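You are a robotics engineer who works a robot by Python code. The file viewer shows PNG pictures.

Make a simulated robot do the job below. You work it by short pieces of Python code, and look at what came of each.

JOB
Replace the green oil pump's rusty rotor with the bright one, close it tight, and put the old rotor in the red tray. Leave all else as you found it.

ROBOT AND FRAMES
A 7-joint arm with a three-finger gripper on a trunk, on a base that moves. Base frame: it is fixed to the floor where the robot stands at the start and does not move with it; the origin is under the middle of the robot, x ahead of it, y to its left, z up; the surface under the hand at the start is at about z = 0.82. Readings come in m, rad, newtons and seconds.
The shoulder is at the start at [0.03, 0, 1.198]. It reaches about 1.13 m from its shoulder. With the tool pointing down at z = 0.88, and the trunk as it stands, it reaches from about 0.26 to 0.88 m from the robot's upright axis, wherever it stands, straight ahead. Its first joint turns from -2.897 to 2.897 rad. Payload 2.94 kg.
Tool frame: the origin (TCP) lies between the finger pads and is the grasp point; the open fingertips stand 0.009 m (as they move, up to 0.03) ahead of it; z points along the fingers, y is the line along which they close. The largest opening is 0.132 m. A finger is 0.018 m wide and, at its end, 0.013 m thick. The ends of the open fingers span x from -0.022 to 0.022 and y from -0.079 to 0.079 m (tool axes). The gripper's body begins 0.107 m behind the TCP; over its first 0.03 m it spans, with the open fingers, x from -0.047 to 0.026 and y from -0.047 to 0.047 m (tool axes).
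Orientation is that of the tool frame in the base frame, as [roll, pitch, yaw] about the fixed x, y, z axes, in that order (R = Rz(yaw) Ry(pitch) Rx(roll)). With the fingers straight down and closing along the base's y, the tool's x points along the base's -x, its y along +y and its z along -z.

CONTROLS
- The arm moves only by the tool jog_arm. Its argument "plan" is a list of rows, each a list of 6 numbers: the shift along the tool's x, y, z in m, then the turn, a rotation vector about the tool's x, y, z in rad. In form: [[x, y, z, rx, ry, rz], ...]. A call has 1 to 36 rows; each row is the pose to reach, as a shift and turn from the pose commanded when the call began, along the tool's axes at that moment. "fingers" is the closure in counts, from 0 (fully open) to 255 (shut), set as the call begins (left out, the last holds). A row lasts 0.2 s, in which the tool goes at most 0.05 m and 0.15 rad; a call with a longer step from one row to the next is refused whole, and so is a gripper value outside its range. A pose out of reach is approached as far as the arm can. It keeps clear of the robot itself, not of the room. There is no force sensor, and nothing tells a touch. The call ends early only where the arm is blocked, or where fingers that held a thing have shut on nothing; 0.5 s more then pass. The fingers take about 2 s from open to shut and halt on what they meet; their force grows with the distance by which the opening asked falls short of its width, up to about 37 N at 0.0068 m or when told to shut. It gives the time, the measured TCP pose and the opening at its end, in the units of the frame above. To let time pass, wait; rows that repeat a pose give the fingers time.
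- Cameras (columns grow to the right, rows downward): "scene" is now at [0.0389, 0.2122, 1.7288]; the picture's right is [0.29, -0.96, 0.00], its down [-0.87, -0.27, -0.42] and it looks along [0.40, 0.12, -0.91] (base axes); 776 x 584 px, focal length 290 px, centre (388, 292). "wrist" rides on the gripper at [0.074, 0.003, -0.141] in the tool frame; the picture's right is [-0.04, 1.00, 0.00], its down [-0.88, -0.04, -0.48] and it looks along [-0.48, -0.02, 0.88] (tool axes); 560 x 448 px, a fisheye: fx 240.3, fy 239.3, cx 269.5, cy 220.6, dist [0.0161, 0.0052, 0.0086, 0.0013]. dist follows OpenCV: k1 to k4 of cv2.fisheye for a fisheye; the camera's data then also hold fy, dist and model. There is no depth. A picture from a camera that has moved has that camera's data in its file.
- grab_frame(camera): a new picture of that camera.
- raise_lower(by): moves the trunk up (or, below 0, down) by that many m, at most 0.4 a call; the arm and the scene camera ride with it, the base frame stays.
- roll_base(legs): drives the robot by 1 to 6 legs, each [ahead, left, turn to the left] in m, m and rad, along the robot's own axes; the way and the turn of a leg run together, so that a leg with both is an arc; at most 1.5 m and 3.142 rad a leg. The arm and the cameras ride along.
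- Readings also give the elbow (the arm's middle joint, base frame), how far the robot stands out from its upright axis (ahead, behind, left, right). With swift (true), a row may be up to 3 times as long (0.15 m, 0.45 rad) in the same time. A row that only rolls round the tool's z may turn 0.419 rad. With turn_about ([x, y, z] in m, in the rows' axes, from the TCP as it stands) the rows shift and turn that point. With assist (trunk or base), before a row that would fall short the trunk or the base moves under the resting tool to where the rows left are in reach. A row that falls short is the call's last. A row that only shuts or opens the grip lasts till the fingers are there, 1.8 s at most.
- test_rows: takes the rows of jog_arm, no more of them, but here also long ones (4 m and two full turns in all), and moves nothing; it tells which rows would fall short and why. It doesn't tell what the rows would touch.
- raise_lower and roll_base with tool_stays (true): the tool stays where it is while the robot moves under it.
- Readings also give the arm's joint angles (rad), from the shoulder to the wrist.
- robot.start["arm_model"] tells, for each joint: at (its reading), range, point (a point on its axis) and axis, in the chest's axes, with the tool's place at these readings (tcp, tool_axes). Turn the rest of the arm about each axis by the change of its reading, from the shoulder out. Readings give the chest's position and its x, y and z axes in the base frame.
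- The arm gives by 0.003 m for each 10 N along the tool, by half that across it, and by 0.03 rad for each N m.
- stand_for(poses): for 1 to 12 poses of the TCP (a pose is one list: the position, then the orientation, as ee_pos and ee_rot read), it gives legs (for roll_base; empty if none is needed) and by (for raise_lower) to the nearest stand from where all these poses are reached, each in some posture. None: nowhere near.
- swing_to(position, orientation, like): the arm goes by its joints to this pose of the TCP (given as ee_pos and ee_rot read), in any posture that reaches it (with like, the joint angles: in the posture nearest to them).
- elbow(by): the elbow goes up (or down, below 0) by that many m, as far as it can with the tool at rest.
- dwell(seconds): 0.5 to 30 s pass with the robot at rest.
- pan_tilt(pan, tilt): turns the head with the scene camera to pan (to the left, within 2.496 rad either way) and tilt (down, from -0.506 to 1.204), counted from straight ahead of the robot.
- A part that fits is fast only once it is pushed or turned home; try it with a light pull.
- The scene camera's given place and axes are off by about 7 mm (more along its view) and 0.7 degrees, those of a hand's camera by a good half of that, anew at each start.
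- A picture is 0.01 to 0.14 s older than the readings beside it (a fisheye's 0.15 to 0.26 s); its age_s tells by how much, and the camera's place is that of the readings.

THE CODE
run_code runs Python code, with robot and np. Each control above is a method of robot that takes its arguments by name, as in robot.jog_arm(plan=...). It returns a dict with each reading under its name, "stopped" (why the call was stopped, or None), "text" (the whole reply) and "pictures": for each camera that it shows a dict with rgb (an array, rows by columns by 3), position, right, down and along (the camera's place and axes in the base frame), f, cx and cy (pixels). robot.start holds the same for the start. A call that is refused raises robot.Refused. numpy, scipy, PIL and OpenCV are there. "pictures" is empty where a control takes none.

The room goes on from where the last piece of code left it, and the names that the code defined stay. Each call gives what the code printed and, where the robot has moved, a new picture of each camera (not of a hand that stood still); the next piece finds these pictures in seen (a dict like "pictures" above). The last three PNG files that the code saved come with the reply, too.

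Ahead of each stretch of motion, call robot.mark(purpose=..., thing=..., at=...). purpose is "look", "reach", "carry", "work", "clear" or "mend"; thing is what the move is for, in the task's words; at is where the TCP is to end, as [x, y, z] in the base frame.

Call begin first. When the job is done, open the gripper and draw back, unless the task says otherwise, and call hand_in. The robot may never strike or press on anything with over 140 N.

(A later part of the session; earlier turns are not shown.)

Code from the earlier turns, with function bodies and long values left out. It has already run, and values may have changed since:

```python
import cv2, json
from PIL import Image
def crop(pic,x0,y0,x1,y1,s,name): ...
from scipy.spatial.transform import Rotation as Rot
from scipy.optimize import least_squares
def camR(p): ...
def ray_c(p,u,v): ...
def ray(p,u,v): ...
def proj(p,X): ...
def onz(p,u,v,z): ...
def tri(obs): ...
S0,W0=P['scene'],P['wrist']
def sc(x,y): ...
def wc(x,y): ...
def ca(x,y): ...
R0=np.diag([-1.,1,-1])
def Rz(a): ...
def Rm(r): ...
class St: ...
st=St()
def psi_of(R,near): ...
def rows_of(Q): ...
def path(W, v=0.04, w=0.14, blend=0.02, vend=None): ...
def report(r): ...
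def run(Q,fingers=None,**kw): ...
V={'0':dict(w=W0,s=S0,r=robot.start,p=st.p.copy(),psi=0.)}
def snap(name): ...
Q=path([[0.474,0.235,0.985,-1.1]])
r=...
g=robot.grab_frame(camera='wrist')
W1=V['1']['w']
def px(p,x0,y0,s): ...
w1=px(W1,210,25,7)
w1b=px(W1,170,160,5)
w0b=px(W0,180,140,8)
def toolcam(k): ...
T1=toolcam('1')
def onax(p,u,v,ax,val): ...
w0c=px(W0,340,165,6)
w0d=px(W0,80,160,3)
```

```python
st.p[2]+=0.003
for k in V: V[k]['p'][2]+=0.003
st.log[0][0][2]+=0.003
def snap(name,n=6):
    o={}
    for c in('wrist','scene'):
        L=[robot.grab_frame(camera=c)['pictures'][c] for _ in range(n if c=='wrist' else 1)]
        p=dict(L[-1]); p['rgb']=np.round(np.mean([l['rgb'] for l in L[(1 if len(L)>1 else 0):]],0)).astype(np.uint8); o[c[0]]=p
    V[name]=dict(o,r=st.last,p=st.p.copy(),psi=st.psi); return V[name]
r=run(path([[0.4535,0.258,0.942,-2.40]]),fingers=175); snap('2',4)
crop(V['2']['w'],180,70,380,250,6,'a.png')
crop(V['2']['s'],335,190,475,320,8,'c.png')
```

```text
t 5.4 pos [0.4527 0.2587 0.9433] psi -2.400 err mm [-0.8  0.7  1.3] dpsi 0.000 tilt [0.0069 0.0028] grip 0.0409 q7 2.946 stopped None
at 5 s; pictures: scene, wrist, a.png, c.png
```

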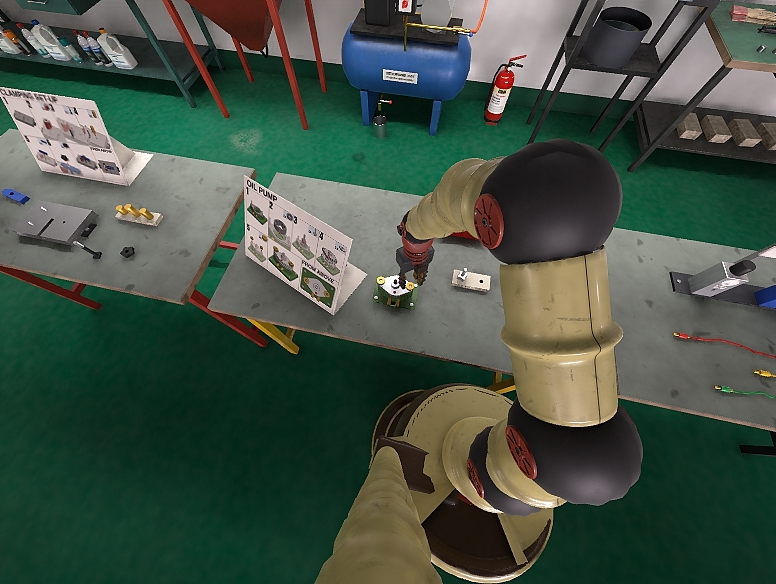

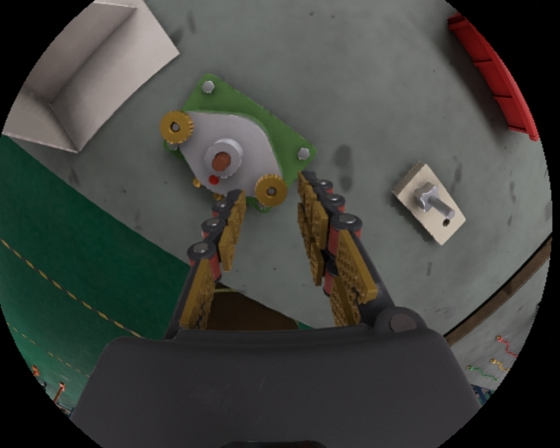

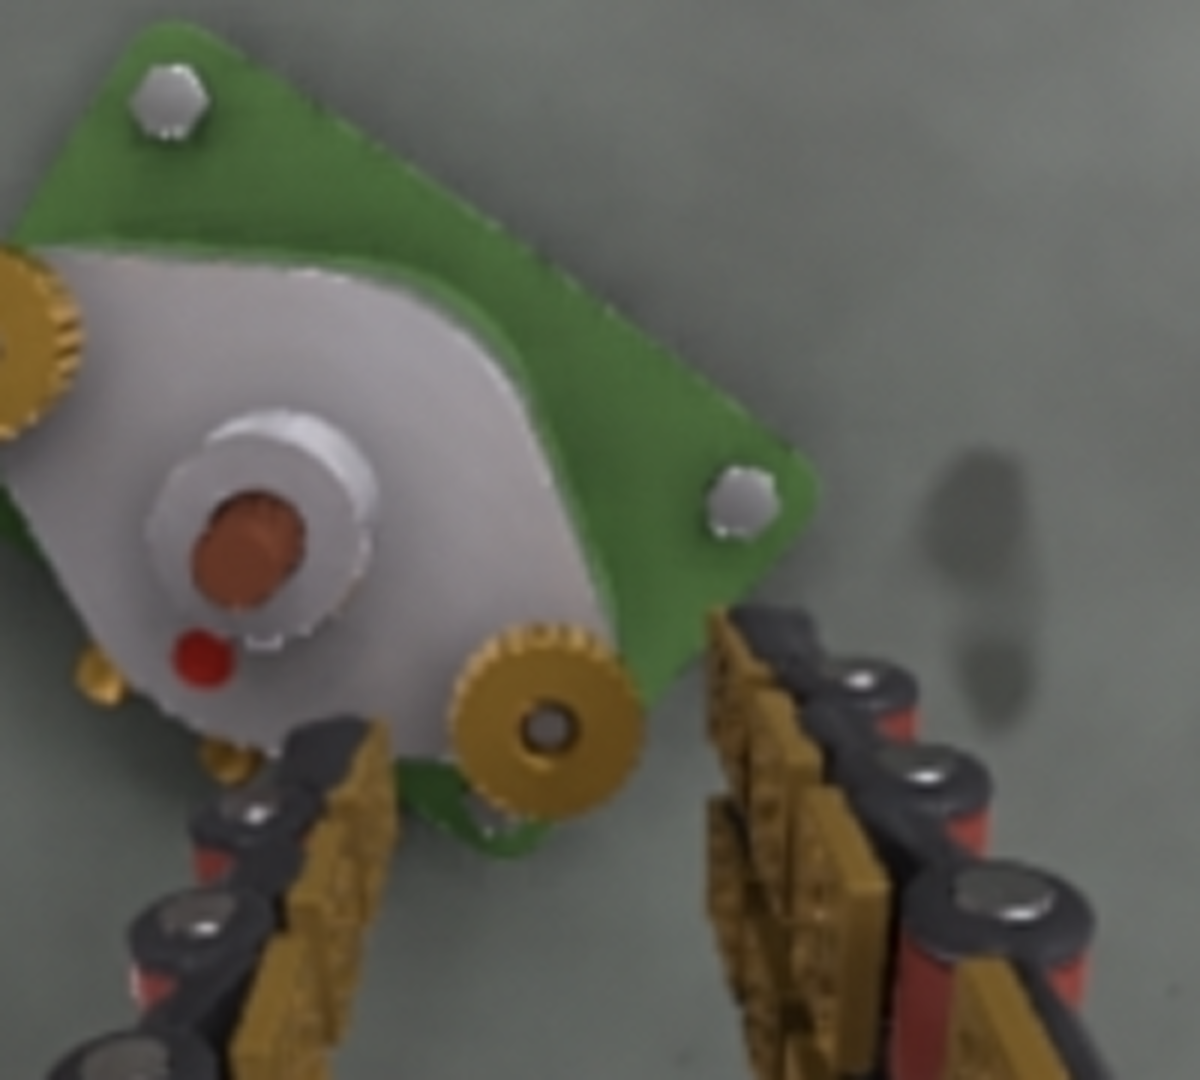

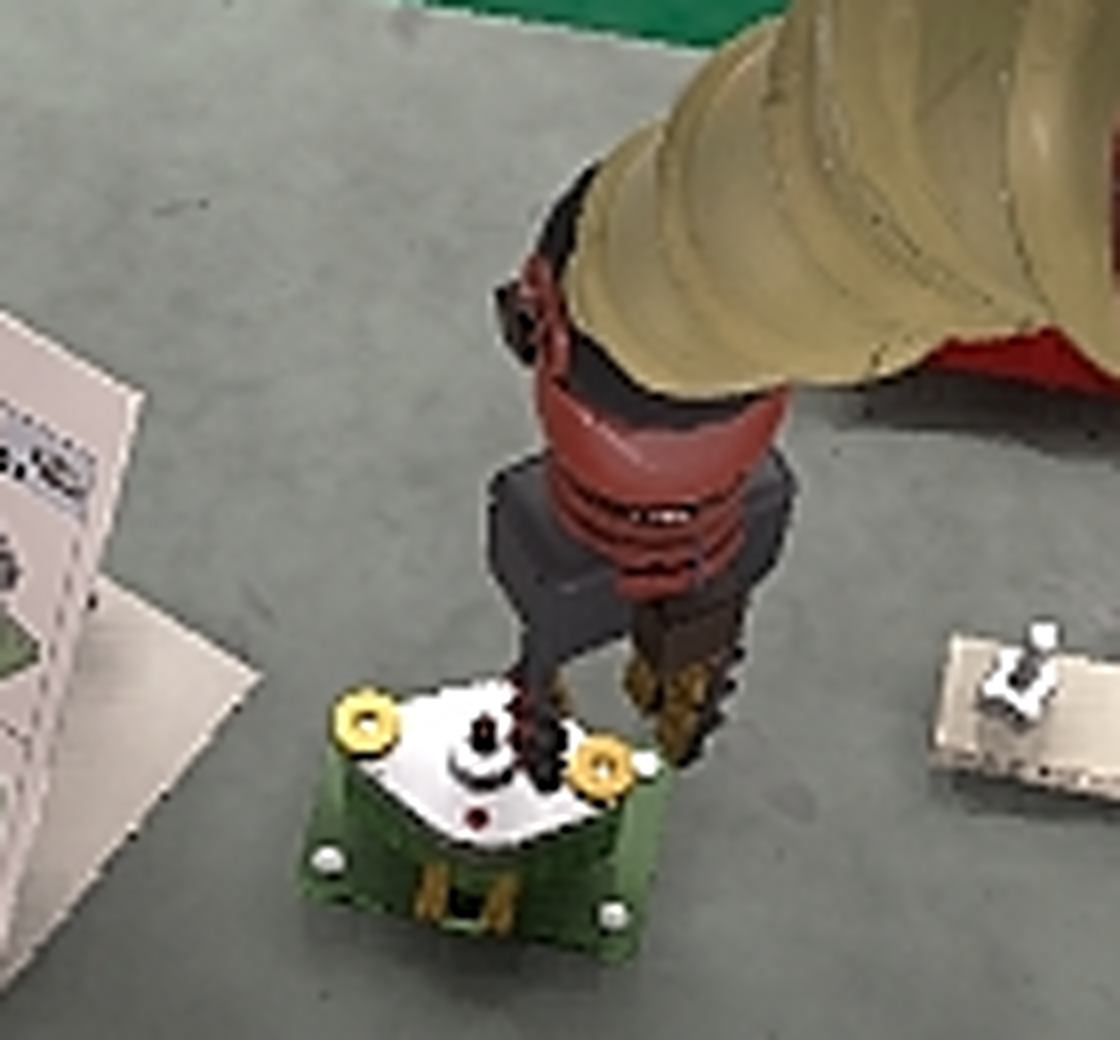

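```python
from scipy.ndimage import map_coordinates, gaussian_filter1d
def ortho(p,c,half,n=600):
    # top view: up=+x, left=+y
    g=np.linspace(half,-half,n); X,Y=np.meshgrid(g,g,indexing='ij')
    uv=proj(p,np.c_[X.ravel()+c[0],Y.ravel()+c[1],np.full(n*n,c[2])]).astype(np.float32)
    return cv2.remap(p['rgb'],uv[:,0].reshape(n,n),uv[:,1].reshape(n,n),cv2.INTER_CUBIC)
def save(im,name): Image.fromarray(np.ascontiguousarray(im)).save(name)
W2=V['2']['w']
crop(W2,0,0,220,180,6,'a.png')
crop(W2,380,150,480,260,8,'b.png')
save(np.hstack([ortho(V[k]['w'],[.45,.3065,.8955],.075,500) for k in '012']),'c.png')
for k in V:
    R=Rz(V[k]['psi'])@R0;w=V[k]['w']; print(R.T@(w['position']-V[k]['p']),(R.T@camR(w)).T.ravel())
```

```text
[ 0.0734  0.0037 -0.1406] [-0.0441  0.999   0.0003 -0.879  -0.0387 -0.4752 -0.4747 -0.0212  0.8799]
[ 0.0744  0.0026 -0.1415] [-0.0426  0.9991  0.001  -0.8802 -0.037  -0.4732 -0.4727 -0.021   0.881 ]
[ 0.0724  0.0023 -0.1444] [-0.0415  0.9991 -0.0012 -0.8827 -0.0372 -0.4685 -0.4681 -0.0184  0.8835]
at 5 s; pictures: a.png, b.png, c.png
```

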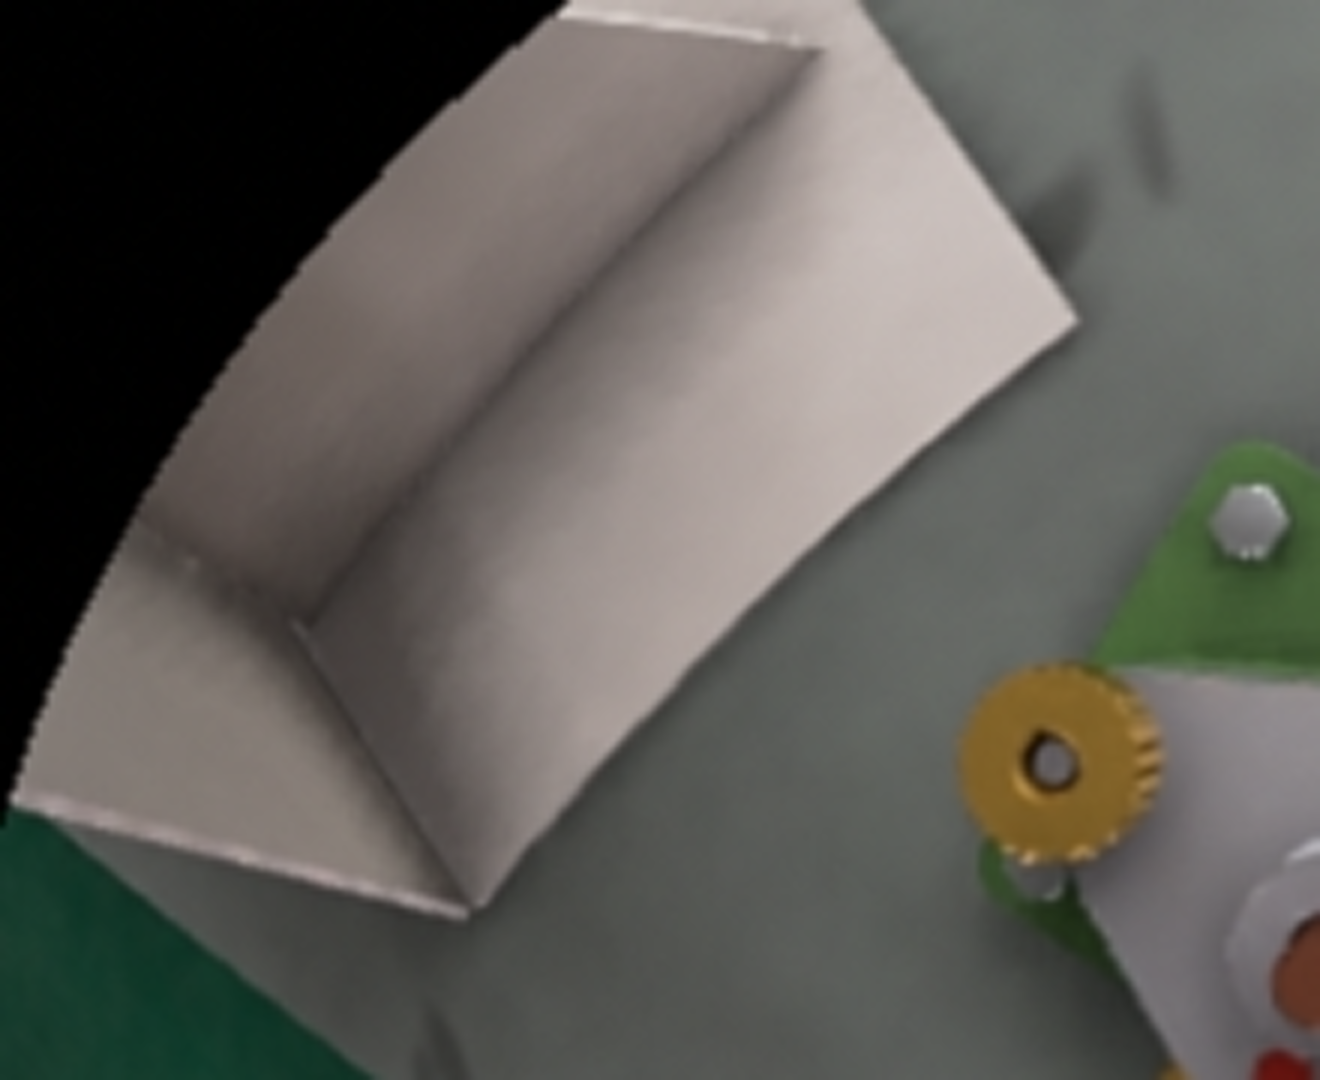

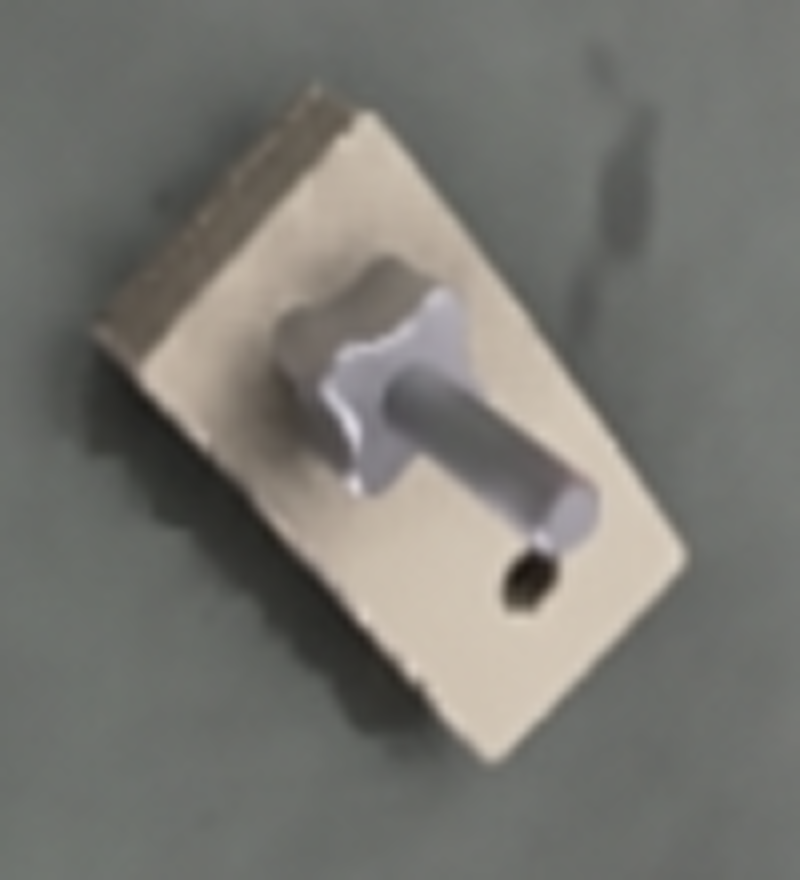

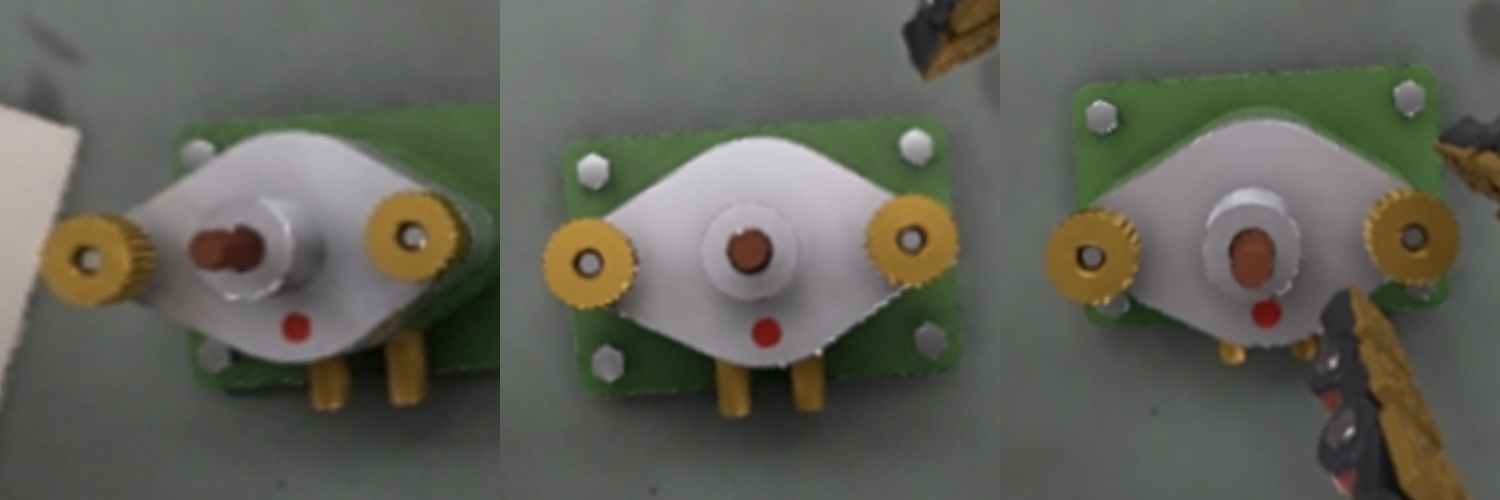

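```python
OBS=[]
def add(k,x0,y0,s,**pts):
    for n,(x,y) in pts.items(): OBS.append((k,n,x0+(x+.5)/s-.5,y0+(y+.5)/s-.5))
add('0',330,40,7,nutL=(847,474),nutR=(399,448),shaft=(692,462),boss=(648,457),dot=(580,314),bNL=(697,285),bNR=(175,258),bFR=(193,620),bFL=(691,622),card=(832,678))
add('0',180,140,8,hole=(240,369),newtop=(588,443),kNR=(63,254),kNL=(756,157),kFL=(787,443),kFR=(127,521))
add('1',210,25,7,nutL=(611,212),nutR=(356,863),shaft=(484,538),boss=(482,537),dot=(298,497),bNL=(383,157),bNR=(143,817),bFR=(532,953),bFL=(796,316),card=(960,106))
add('1',170,160,5,hole=(504,677),newtop=(596,667),kNR=(403,709),kFR=(549,749),kNL=(535,432))
add('2',180,70,6,nutR=(548,731),shaft=(234,566),boss=(257,538),dot=(204,659),bFR=(742,502),bFL=(170,101))
add('2',0,0,6,nutL=(1046,764),card=(1080,320))
add('2',380,150,8,hole=(530,580),newtop=(571,517),kNR=(492,768),kFR=(691,558),kFL=(368,110),kNL=(140,376))
CP0=np.array([.074,.003,-.141]); CR0=camR(dict(right=[-0.043,0.999,0.0],down=[-0.880,-0.038,-0.474],along=[-0.474,-0.0205,0.880]))
def rv(v): return Rot.from_rotvec(v).as_matrix()
def mk(w,pos,M):
    w=dict(w); w.update(position=pos,right=M[:,0],down=M[:,1],along=M[:,2]); return w
def camof(k,he,d=np.zeros(6),tilt=np.zeros(2)):
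    R=rv(np.r_[tilt,0]+d[3:])@Rz(V[k]['psi'])@R0; p=V[k]['p']+d[:3]
    return mk(V[k]['w'],p+R@(CP0+he[:3]),R@rv(he[3:])@CR0)
PT={}
def BA(sp=.0005,sr=.002,verbose=True):
    global HE,TILT,DV,CAM,PT
    ks=sorted({o[0] for o in OBS}); ns=sorted({o[1] for o in OBS if sum(q[1]==o[1] for q in OBS)>1})
    X0=[PT[n] if n in PT else tri([(V[k]['w'],u,v) for k,m,u,v in OBS if m==n])[0] for n in ns]
    O={k:([ns.index(o[1]) for o in OBS if o[0]==k and o[1] in ns],np.array([o[2:] for o in OBS if o[0]==k and o[1] in ns])) for k in ks}
    def un(x): return x[:6],x[6:8],x[8:8+6*len(ks)].reshape(-1,6),x[8+6*len(ks):].reshape(-1,3)
    def f(x):
        he,t,D,X=un(x); r=[he[:3]/.004,he[3:]/.007,t/.004]
        for k,d in zip(ks,D):
            r+=[((proj(camof(k,he,d,t),X[O[k][0]])-O[k][1])/.25).ravel(),d[:3]/V[k].get('sp',sp),d[3:]/V[k].get('sr',sr)]
            c=camof(k,np.zeros(6),d,t); r.append(Rot.from_matrix(camR(c)@camR(V[k]['w']).T).as_rotvec()/.003)
        return np.concatenate(r)
    s=least_squares(f,np.r_[np.zeros(8+6*len(ks)),np.ravel(X0)],x_scale=.001,loss='soft_l1',f_scale=2)
    HE,TILT,D,X=un(s.x); DV=dict(zip(ks,D)); PT=dict(zip(ns,X)); CAM={k:camof(k,HE,DV[k],TILT) for k in ks}
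    sd=np.sqrt(np.diag(np.linalg.inv(s.jac.T@s.jac)))
    print('HE',HE,'sd',sd[:6],'tilt',TILT,sd[6:8],'cost',s.cost)
    for k in ks: print(k,DV[k],'rms px %.2f'%np.sqrt(((proj(CAM[k],X[O[k][0]])-O[k][1])**2).mean()))
    if verbose:
        for n in ns: print(n,PT[n])
BA()
def TC(k): return mk(V[k]['w'],CP0+HE[:3],rv(HE[3:])@CR0)
w2=px(W2,180,70,6)
for uv,x in(((388,722),.009),((396,835),-.009),((710,610),.022),((708,738),.004),((708,798),-.004),((706,908),-.022)):
    print(onax(TC('2'),*w2(*uv)[1:],0,x),onax(TC('2'),*w2(*uv)[1:],2,.029))
for uv in(w0c(152,88),w0c(137,225),w0c(130,288),w0c(111,405),w0d(301,133),w0d(314,192)): print('open',onax(TC('0'),*uv[1:],2,.009))
```

```text
HE [-0.0011 -0.0005  0.      0.0052  0.0099  0.0014] sd [0.0011 0.0009 0.004  0.0021 0.0031 0.0055] tilt [ 0.0001 -0.0021] [0.0019 0.002 ] cost 31.023394242403917
0 [ 0.0001 -0.0004 -0.0007 -0.0015  0.0003 -0.0034] rms px 0.13
1 [ 0.0001  0.0007 -0.      0.0008  0.0006 -0.0014] rms px 0.17
2 [-0.0003 -0.0002  0.0008  0.0006 -0.0015  0.0085] rms px 0.14
bFL [0.4825 0.3705 0.8218]
bFR [0.4911 0.2441 0.8238]
bNL [0.4061 0.3652 0.822 ]
bNR [0.4156 0.2386 0.825 ]
boss [0.4488 0.3075 0.891 ]
card [0.4933 0.4262 0.8092]
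dot [0.4226 0.3026 0.8732]
hole [0.5705 0.0221 0.8271]
kFL [0.5913 0.1254 0.8282]
kFR [ 0.6011 -0.0061  0.8277]
kNL [0.5348 0.1219 0.8294]
kNR [ 0.5442 -0.0092  0.8277]
newtop [0.5654 0.0938 0.8892]
nutL [0.4451 0.3575 0.888 ]
nutR [0.4522 0.2577 0.889 ]
shaft [0.4486 0.3073 0.9056]
[ 0.009  -0.0209  0.0335] [ 0.0107 -0.0203  0.029 ]
[-0.009  -0.0218  0.0375] [-0.0051 -0.0207  0.029 ]
[0.022  0.0208 0.0349] [0.0237 0.0202 0.029 ]
[0.004  0.0207 0.0362] [0.0068 0.0199 0.029 ]
[-0.004   0.0205  0.0347] [-0.0015  0.02    0.029 ]
[-0.022   0.0207  0.0372] [-0.0176  0.0198  0.029 ]
open [0.0234 0.0646 0.009 ]
open [0.0063 0.0647 0.009 ]
open [-0.0021  0.0649  0.009 ]
open [-0.0185  0.0646  0.009 ]
open [ 0.0102 -0.0651  0.009 ]
open [-0.0059 -0.0651  0.009 ]
at 5 s; pictures: none, as the robot has not moved
```

```python
FING=[]
def fadd(pts,y,z,s): FING.append((np.mean([q[1:] for q in pts],0),np.array([0,y,z]),s))
fadd([w0c(137,225),w0c(130,288)],.066,.009,.6); fadd([w0d(301,133),w0d(314,192)],-.066,.009,.6)
fadd([w2(708,738),w2(708,798)],.0205,.0297,.7); fadd([w2(388,722),w2(396,835)],-.0205,.0297,.7)
def BA(sp=.0006,sr=(.002,.002,.006),verbose=True):
    global HE,TILT,DV,CAM,PT
    ks=[k for k in V if any(o[0]==k for o in OBS)]; ns=sorted({o[1] for o in OBS if sum(q[1]==o[1] for q in OBS)>1})
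    X0=[PT[n] if n in PT else tri([(V[k]['w'],u,v) for k,m,u,v in OBS if m==n])[0] for n in ns]
    O={k:([ns.index(o[1]) for o in OBS if o[0]==k and o[1] in ns],np.array([o[2:] for o in OBS if o[0]==k and o[1] in ns])) for k in ks}
    def un(x): return x[:6],x[6:8],x[8:8+6*len(ks)].reshape(-1,6),x[8+6*len(ks):].reshape(-1,3)
    def f(x):
        he,t,D,X=un(x); r=[he[:3]/.003,he[3:]/.006,t/.004]
        tc=mk(W0,CP0+he[:3],rv(he[3:])@CR0)
        for uv,Xt,s in FING: r.append((proj(tc,Xt)[0]-uv)/s)
        for k,d in zip(ks,D):
            r+=[((proj(camof(k,he,d,t),X[O[k][0]])-O[k][1])/.25).ravel(),d[:3]/V[k].get('sp',sp),d[3:]/V[k].get('sr',sr)]
            c=camof(k,np.zeros(6),d,t); r.append(Rot.from_matrix(camR(c)@camR(V[k]['w']).T).as_rotvec()/.003)
        return np.concatenate(r)
    s=least_squares(f,np.r_[np.zeros(8+6*len(ks)),np.ravel(X0)],x_scale=.001,loss='soft_l1',f_scale=2)
    HE,TILT,D,X=un(s.x); DV=dict(zip(ks,D)); PT=dict(zip(ns,X)); CAM={k:camof(k,HE,DV[k],TILT) for k in ks}
    sd=np.sqrt(np.diag(np.linalg.inv(s.jac.T@s.jac)))
    print('HE',HE,'sd',sd[:6],'tilt',TILT,sd[6:8],'cost',s.cost)
    for k in ks: print(k,DV[k],'rms px %.2f'%np.sqrt(((proj(CAM[k],X[O[k][0]])-O[k][1])**2).mean()))
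    if verbose:
        for n,q in zip(ns,un(sd)[3]): print(n,PT[n],q)
BA()
```

```text
HE [-0.0021 -0.0005 -0.0027  0.0047  0.01   -0.0011] sd [0.0006 0.0005 0.0007 0.0021 0.003  0.0035] tilt [ 0.0004 -0.0017] [0.0019 0.0019] cost 25.747053251328964
0 [-0.0001 -0.0003 -0.0007 -0.0012  0.0005 -0.004 ] rms px 0.13
1 [ 0.      0.0006 -0.0002  0.0004  0.0007 -0.0016] rms px 0.17
2 [ 0.0001 -0.0003  0.001   0.0008 -0.0018  0.0097] rms px 0.13
bFL [0.4823 0.3689 0.8279] [0.0008 0.0011 0.0025]
bFR [0.4912 0.2438 0.829 ] [0.0005 0.0006 0.002 ]
bNL [0.4068 0.3635 0.8281] [0.0011 0.0011 0.0025]
bNR [0.4163 0.2382 0.8303] [0.0007 0.0007 0.0019]
boss [0.4491 0.3065 0.8961] [0.0006 0.0006 0.0016]
card [0.4928 0.4238 0.8158] [0.0009 0.0018 0.0031]
dot [0.4232 0.3016 0.8784] [0.0007 0.0006 0.0017]
hole [0.5707 0.0232 0.8314] [0.0011 0.0015 0.0024]
kFL [0.5912 0.1261 0.8327] [0.0009 0.0009 0.0021]
kFR [ 0.6013 -0.0047  0.832 ] [0.0013 0.0017 0.0026]
kNL [0.535  0.1225 0.834 ] [0.0007 0.0008 0.002 ]
kNR [ 0.5447 -0.008   0.832 ] [0.0011 0.0017 0.0026]
newtop [0.5656 0.0946 0.8932] [0.0008 0.0009 0.0016]
nutL [0.4454 0.3559 0.8934] [0.0008 0.0009 0.0018]
nutR [0.4526 0.2572 0.8938] [0.0005 0.0005 0.0015]
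shaft [0.4489 0.3063 0.9106] [0.0006 0.0006 0.0015]
at 5 s; pictures: none, as the robot has not moved
```

```python
def grip(n,rows=1): return run([np.r_[st.p,st.psi]]*rows,fingers=n)
NR=np.array([0.4526,0.2574])
robot.mark(purpose='reach',thing="oil pump's right nut",at=[*NR,0.9125])
run(path([[*NR,0.9125,-2.40]])); snap('3',4)
grip(255); snap('4',4)
crop(V['3']['w'],130,60,350,260,5,'a.png');crop(V['4']['w'],130,60,350,260,5,'b.png')
```

```text
t 6.4 pos [0.4522 0.2582 0.9128] psi -2.404 err mm [-0.4  0.8  0.3] dpsi -0.004 tilt [0.0003 0.0011] grip 0.0409 q7 2.946 stopped None
t 7.5 pos [0.4525 0.258  0.9129] psi -2.404 err mm [-0.1  0.6  0.4] dpsi -0.004 tilt [-0.0011 -0.0002] grip 0.0262 q7 2.946 stopped None
at 8 s; pictures: scene, wrist, a.png, b.png
```

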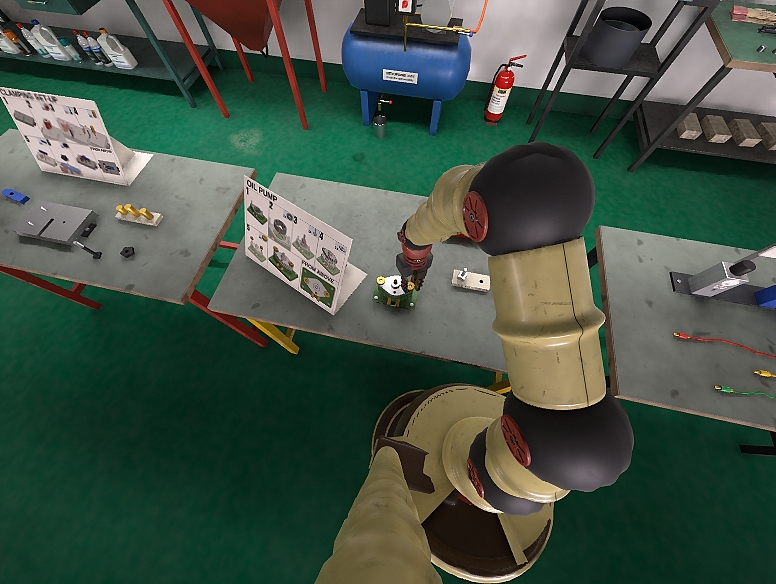

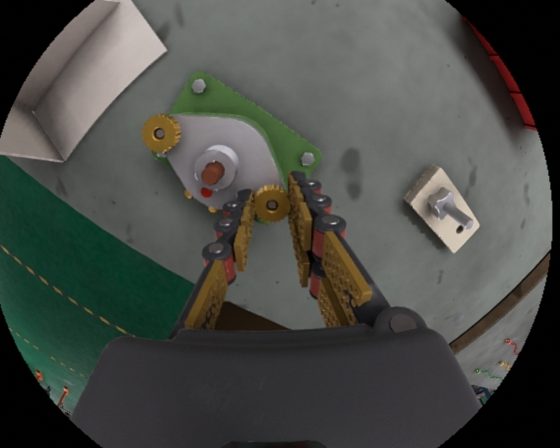

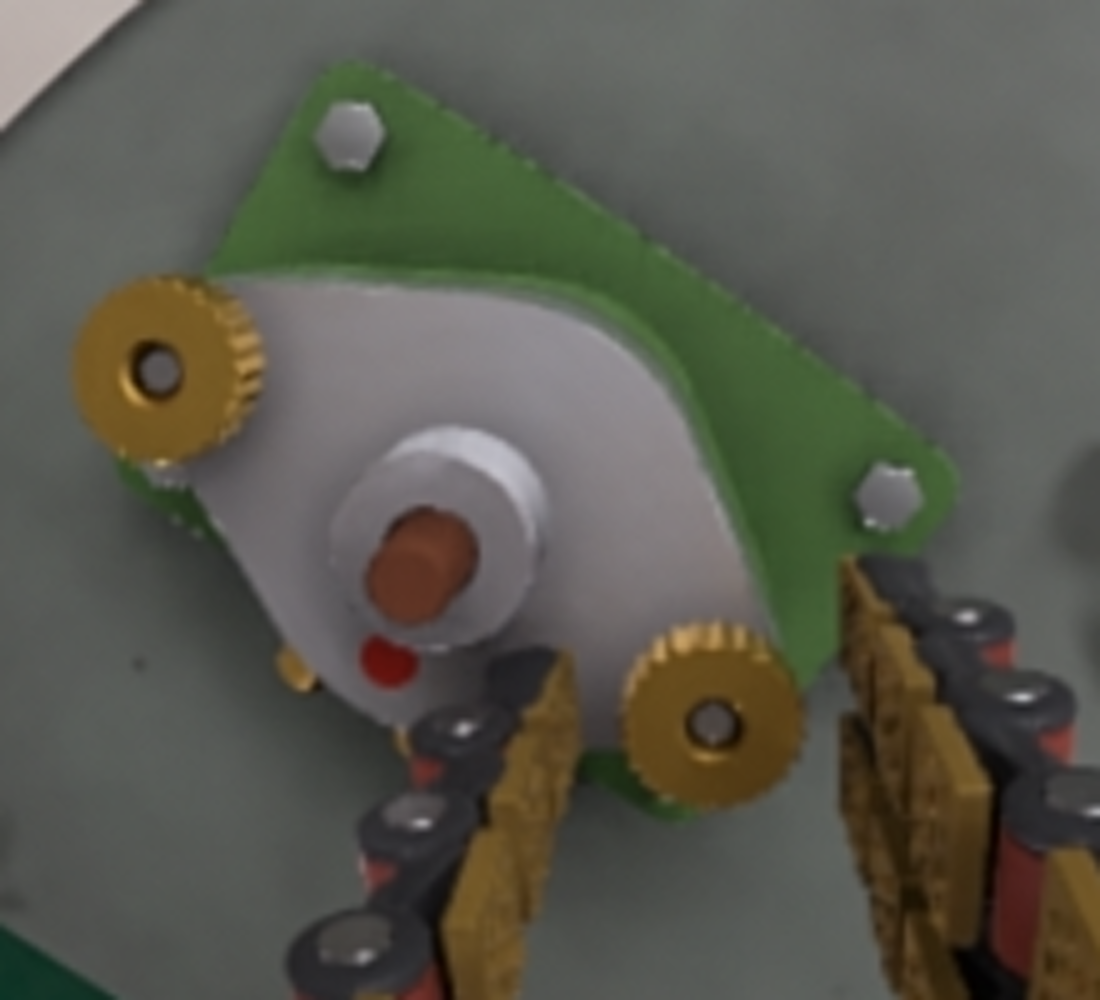

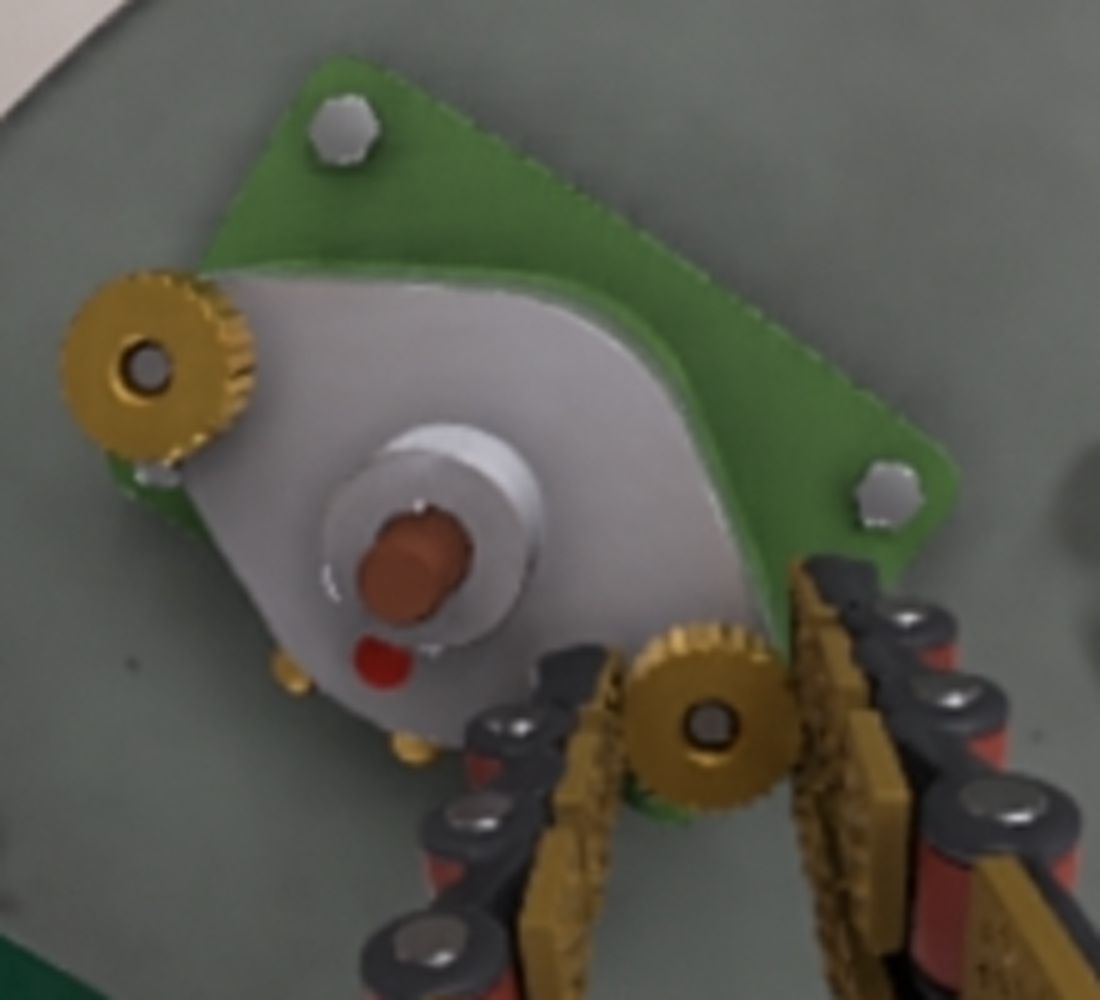

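```python
add('3',130,60,5,nutL=(152,373),nutR=(713,728),shaft=(406,583),boss=(433,550),dot=(389,660),bFR=(888,497),bFL=(350,136))
add('4',130,60,5,nutL=(141,371),nutR=(711,731),shaft=(398,583),boss=(426,549),dot=(383,660),bFR=(888,495),bFL=(343,129))
def camerr(k):
    R=Rz(V[k]['psi'])@R0;w=V[k]['w']; Rt=camR(w)@CR0.T
    print(k,'cam pos err',np.round(1000*(w['position']-R@CP0-V[k]['p']),1),'tcp from cam',np.round(1000*(w['position']-Rt@CP0-V[k]['p']),1),'rot',Rot.from_matrix(Rt@R.T).as_rotvec(),V[k]['r']['joint angles'])
for k in V: camerr(k)
def turn(psi,dz=0,w=0.41,xy=None):
    n=int(np.ceil(abs(psi-st.psi)/w)); a=np.r_[st.p,st.psi]; b=np.r_[st.p+[0,0,dz],psi]
    if xy is not None: b[:2]=xy
    return np.linspace(a,b,n+1)[1:]
robot.mark(purpose='work',thing="oil pump's right nut",at=list(st.p+[0,0,.0005]))
try:
    run(turn(-1.0,.0005))
except robot.Refused as e: print('refused',e)
snap('5',4); camerr('5'); crop(V['5']['w'],170,60,390,260,5,'b.png')
```

```text
0 cam pos err [ 0.6  0.7 -0.4] tcp from cam [ 0.8  0.6 -0.3] rot [-0.0003 -0.0011 -0.001 ] [-0.234, 0.173, 0.445, 1.794, 0.0, 0.726, 0.232]
1 cam pos err [-0.5  0.2  0.5] tcp from cam [-0.7  0.3  0.4] rot [0.0007 0.0014 0.0005] [-0.483, 0.192, 0.492, 1.815, 0.005, 0.641, 1.58]
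2 cam pos err [-1.7 -0.6  3.4] tcp from cam [-0.8 -0.2  2.9] rot [ 0.0032 -0.0058  0.0016] [-0.548, 0.232, 0.546, 1.815, 0.002, 0.536, 2.946]
3 cam pos err [-0.1  0.4  0.8] tcp from cam [-0.3  0.5  0.8] rot [-0.0007  0.0001 -0.0038] [-0.546, 0.279, 0.574, 1.798, 0.003, 0.485, 2.946]
4 cam pos err [0.3 0.4 0.9] tcp from cam [-0.   0.4  1. ] rot [-0.0016  0.0011 -0.0037] [-0.546, 0.279, 0.572, 1.796, 0.003, 0.489, 2.946]
t 8.7 pos [0.4513 0.2575 0.9139] psi -1.000 err mm [-1.3  0.1  0.9] dpsi 0.000 tilt [-0.0017  0.0037] grip 0.0262 q7 1.538 stopped None
5 cam pos err [ 0.6 -0.8  1.8] tcp from cam [ 0.6 -0.5  1.7] rot [ 0.0022 -0.0009 -0.0014] [-0.545, 0.274, 0.581, 1.791, 0.009, 0.49, 1.538]
at 9 s; pictures: scene, wrist, b.png
```

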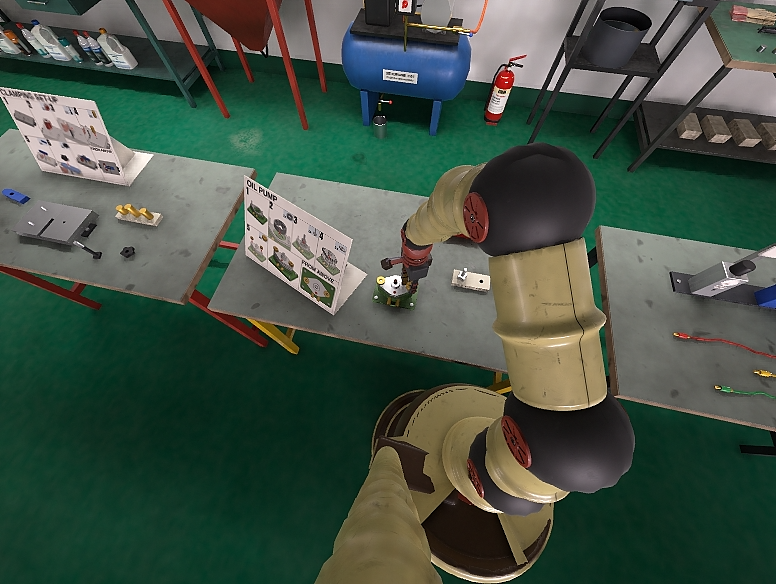

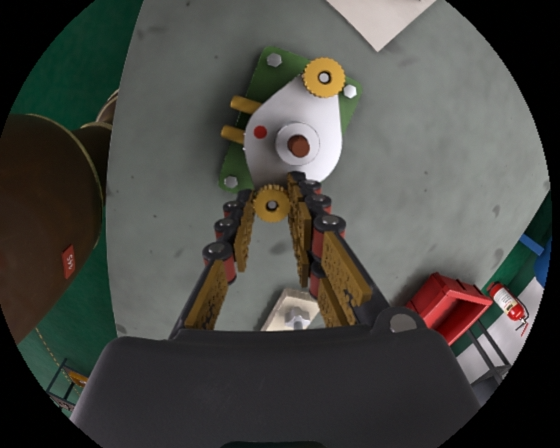

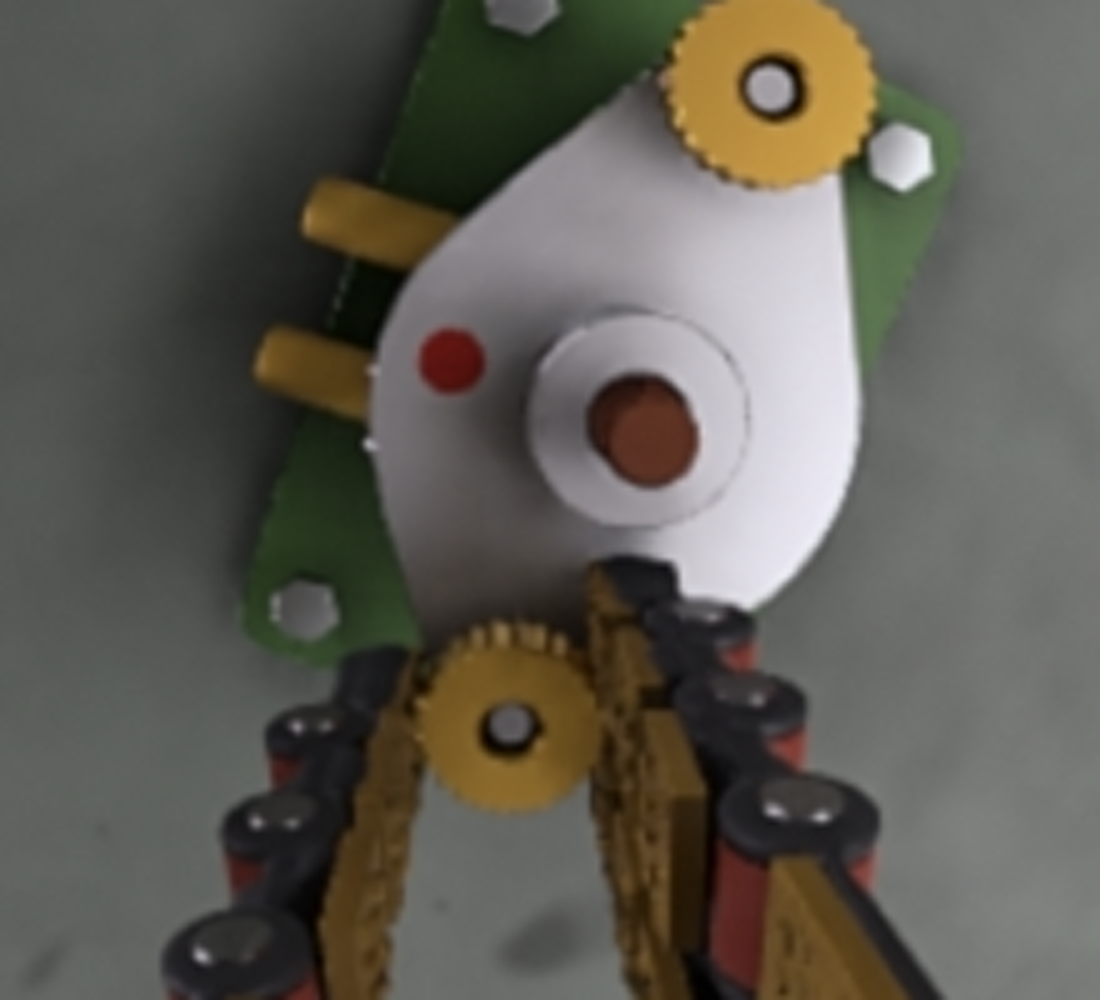

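```python
import time
def flow(a,b,pts):
    ga=cv2.cvtColor(a,cv2.COLOR_RGB2GRAY);gb=cv2.cvtColor(b,cv2.COLOR_RGB2GRAY)
    p=np.float32(pts).reshape(-1,1,2); q,s,e=cv2.calcOpticalFlowPyrLK(ga,gb,p,None,winSize=(15,15),maxLevel=2); return (q-p).reshape(-1,2)
pts=[(324,77),(260,132),(378,50),(274,60)]
print(flow(V['5']['w']['rgb'],seen['wrist']['rgb'],pts).ravel(),seen['wrist']['age_s'])
for i in range(3):
    g=robot.grab_frame(camera='wrist'); print(g['taken'],g['pictures']['wrist']['age_s'],flow(V['5']['w']['rgb'],g['pictures']['wrist']['rgb'],pts).ravel(),g['pictures']['wrist']['position'])
print(V['5']['w']['position'],V['5']['w']['age_s'])
import os; print(sorted(os.listdir('.')))
```

```text
[ 0.0019 -0.0034  0.1465  0.0986 -0.012   0.3082 -0.0138  0.0703] 0.219
 0.219 [ 0.004  -0.0029  0.0288  0.0209  0.0001  0.0546 -0.0046  0.0005] [0.4157 0.3205 1.0558]
 0.219 [ 0.0069  0.001  -0.0739 -0.033   0.0106 -0.1544  0.0077 -0.0542] [0.4157 0.3205 1.0558]
 0.219 [ 0.007   0.006  -0.194  -0.1092  0.0149 -0.4231  0.0175 -0.1236] [0.4157 0.3205 1.0558]
[0.4157 0.3205 1.0558] 0.219
['.link', '.mark', '.new', '.shown', 'a.png', 'b.png', 'c.png', 'now.json', 'pics', 'printed.txt']
at 9 s; pictures: none, as the robot has not moved
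```

```python
add('5',170,60,5,nutL=(772,83),shaft=(651,440),boss=(638,418),dot=(451,361),bNR=(305,608),bFL=(901,157))
OBS.append(('5','bNL',274,60.3))
for k in '1235': V[k]['sp']=np.array([.001,.001,.002]); V[k]['sr']=np.array([.002,.002,.1])
V['3']['sp']=np.array([.0006,.0006,.003]);V['3']['sr']=np.array([.002,.002,.005])
BA()
```

```text
HE [-0.0019 -0.0008 -0.0027  0.0039  0.0087 -0.0012] sd [0.0006 0.0005 0.0007 0.0017 0.0027 0.0035] tilt [ 0.0001 -0.0008] [0.0014 0.0014] cost 103.5674109056765
0 [-0.     -0.0002 -0.0006 -0.0011  0.0001  0.0006] rms px 0.20
1 [-0.0003  0.0003 -0.0006 -0.0001  0.0002  0.0033] rms px 0.22
2 [-0.0003 -0.001   0.0012  0.0013 -0.001   0.0153] rms px 0.11
3 [ 0.0005  0.0007  0.0031 -0.     -0.0005 -0.0041] rms px 0.11
4 [ 0.     -0.0001  0.0003 -0.0013  0.0003 -0.0042] rms px 0.15
5 [-0.0006 -0.0002  0.0011  0.0014  0.0006 -0.0958] rms px 0.19
bFL [0.481  0.368  0.8293] [0.0007 0.0008 0.0019]
bFR [0.4905 0.2436 0.8297] [0.0004 0.0004 0.0016]
bNL [0.4064 0.3612 0.8308] [0.0009 0.0008 0.002 ]
bNR [0.4162 0.2376 0.8309] [0.0006 0.0006 0.0015]
boss [0.4484 0.3058 0.8956] [0.0006 0.0005 0.0013]
card [0.4913 0.4224 0.8176] [0.0009 0.0015 0.0025]
dot [0.4226 0.3007 0.879 ] [0.0006 0.0005 0.0013]
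hole [0.5712 0.0237 0.8321] [0.001  0.0013 0.002 ]
kFL [0.5911 0.1264 0.8332] [0.0008 0.0008 0.0017]
kFR [ 0.6019 -0.0041  0.8326] [0.0012 0.0015 0.0022]
kNL [0.5351 0.1226 0.8346] [0.0006 0.0007 0.0017]
kNR [ 0.5454 -0.0075  0.8329] [0.0011 0.0015 0.0022]
newtop [0.5658 0.0948 0.8936] [0.0008 0.0008 0.0014]
nutL [0.4442 0.3552 0.8939] [0.0007 0.0007 0.0014]
nutR [0.4521 0.2566 0.8945] [0.0005 0.0004 0.0012]
shaft [0.4483 0.3058 0.9112] [0.0006 0.0005 0.0012]
at 9 s; pictures: none, as the robot has not moved
```

```python
def settle(): 
    st.last=robot.dwell(seconds=0.5); return st.last
robot.mark(purpose='work',thing="oil pump's right nut",at=list(st.p+[0,0,.0026]))
run(turn(3.50,.0026)); settle(); snap('6',4); camerr('6'); crop(V['6']['w'],170,90,430,290,5,'b.png');crop(V['6']['s'],335,190,475,320,8,'c.png')
```

```text
t 11.4 pos [0.4535 0.2585 0.9149] psi 3.497 err mm [ 0.9  1.1 -0.7] dpsi -0.003 tilt [-0.0003  0.0037] grip 0.0262 q7 -2.962 stopped None
6 cam pos err [ 0.8 -0.  -1.1] tcp from cam [ 0.4  0.4 -1. ] rot [ 0.003   0.0028 -0.0009] [-0.545, 0.257, 0.607, 1.775, 0.009, 0.496, -2.964]
at 12 s; pictures: scene, wrist, b.png, c.png
```

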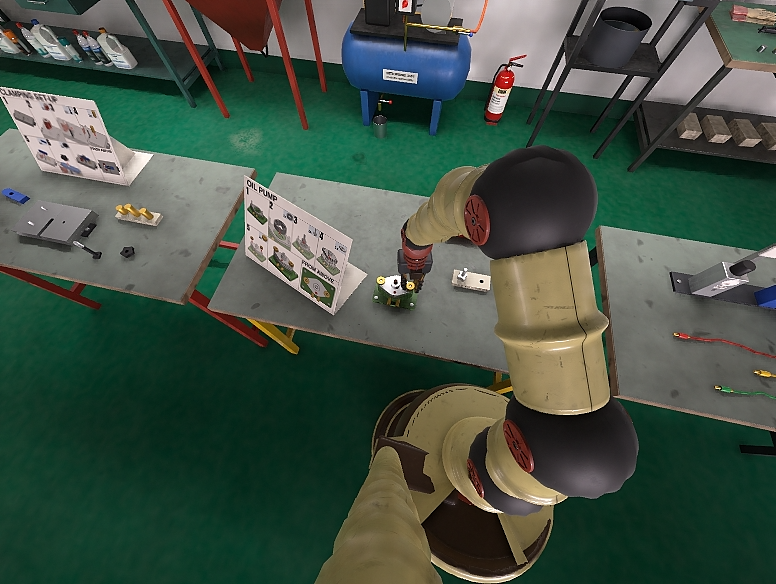

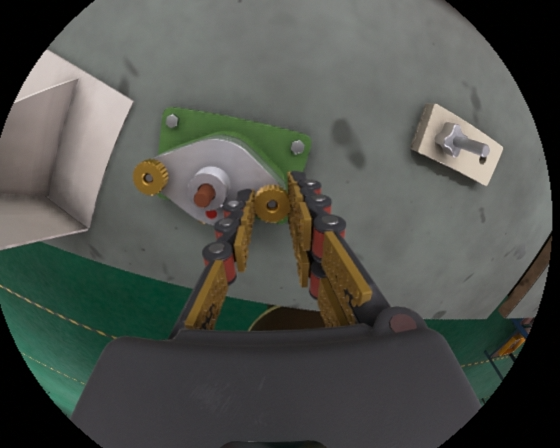

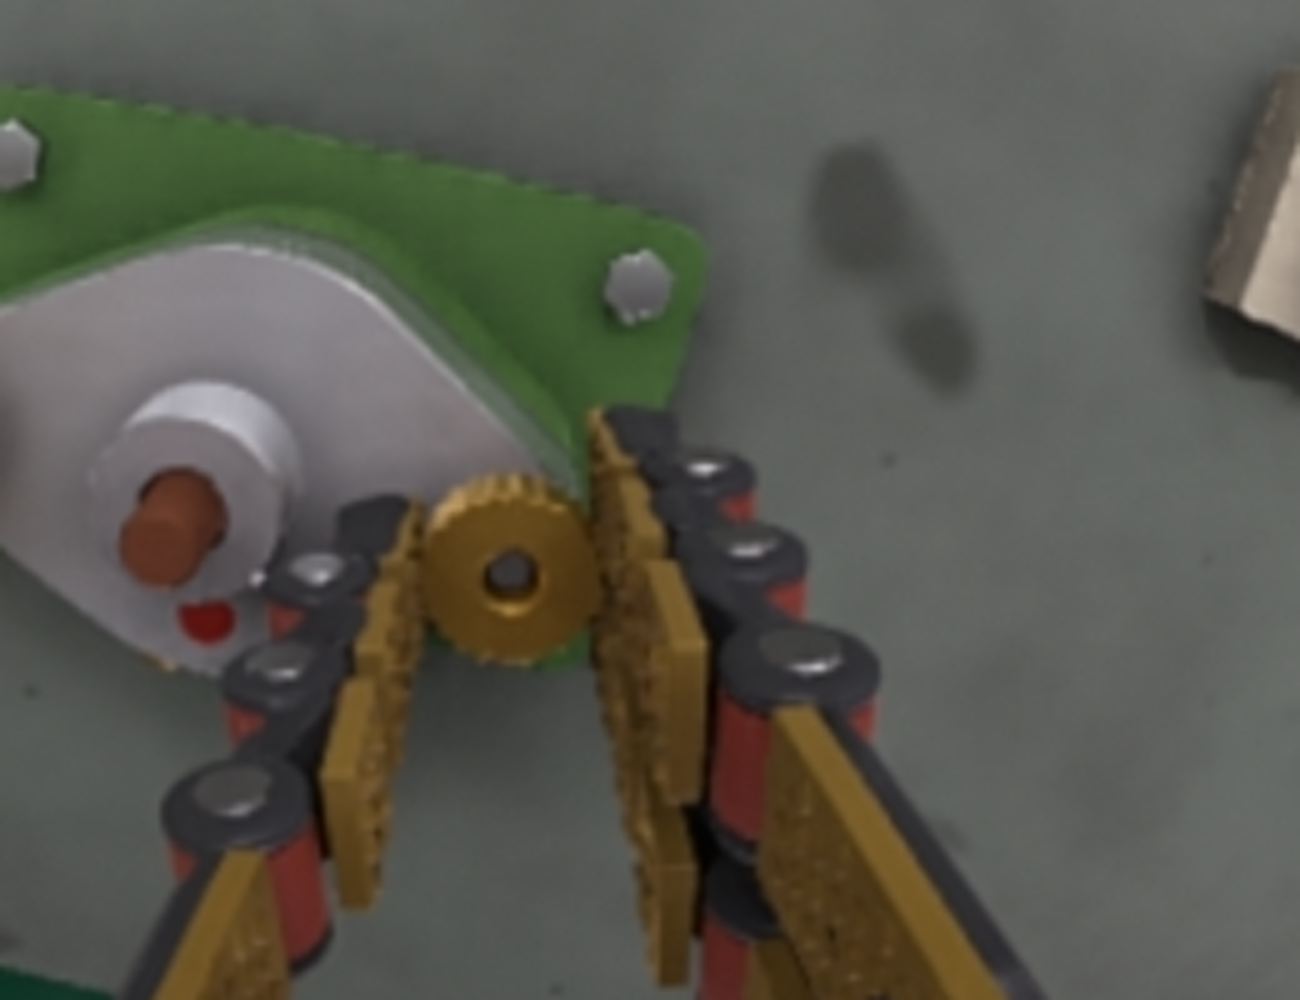

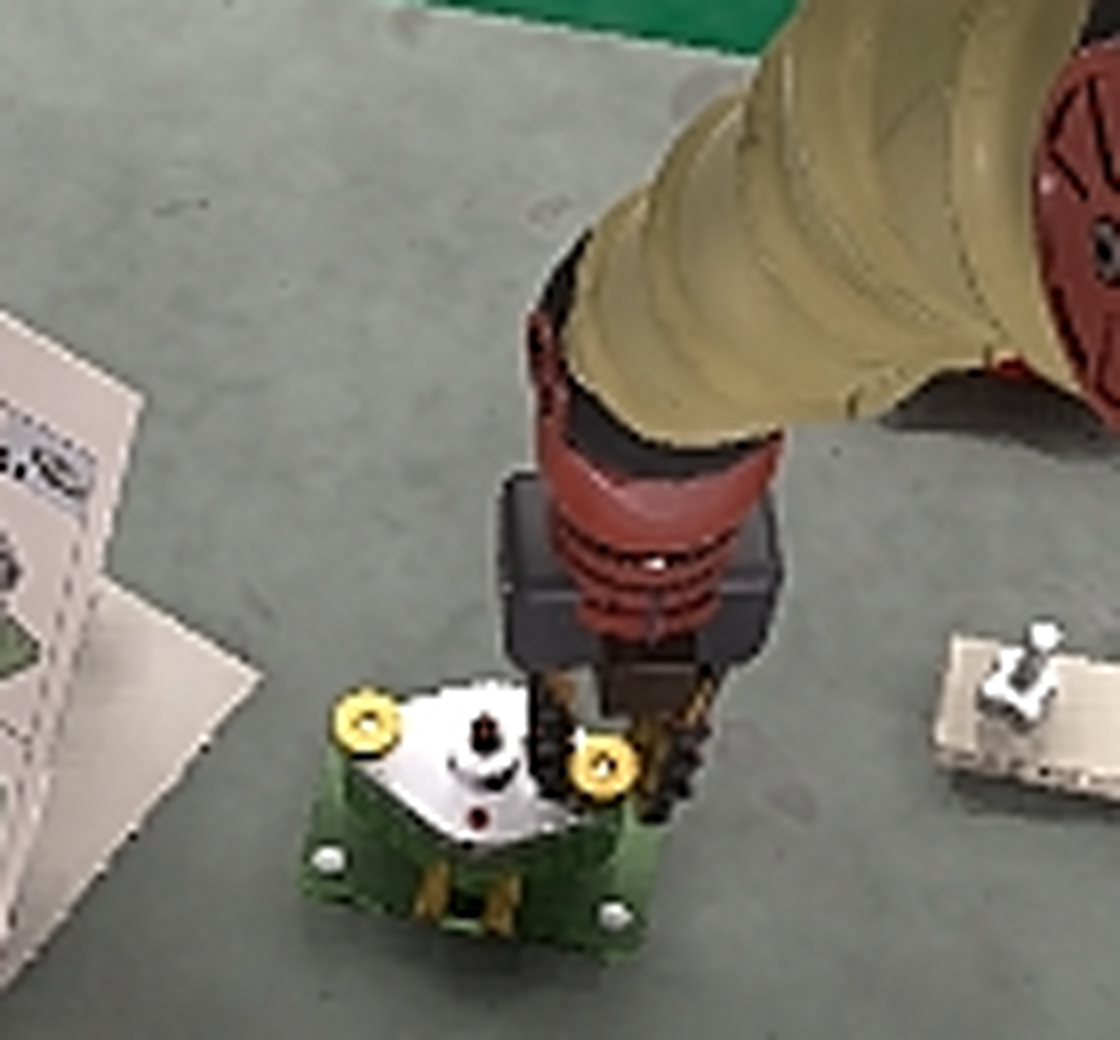

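```python
ZT=0.8165
def cam(k): return CAM[k] if k in CAM else camof(k,HE,np.zeros(6),TILT)
def enh(im): return np.clip((im.astype(float)-np.median(im))*2+128,0,255).astype(np.uint8)
save(enh(ortho(cam('1'),[.5,.22,ZT],.25,1000)),'a.png')
save(enh(ortho(cam('6'),[.5,.22,ZT],.25,1000)),'b.png')
save(enh(ortho(cam('0'),[.5,.22,ZT],.25,1000)),'c.png')
```

```text
at 12 s; pictures: a.png, b.png, c.png
```

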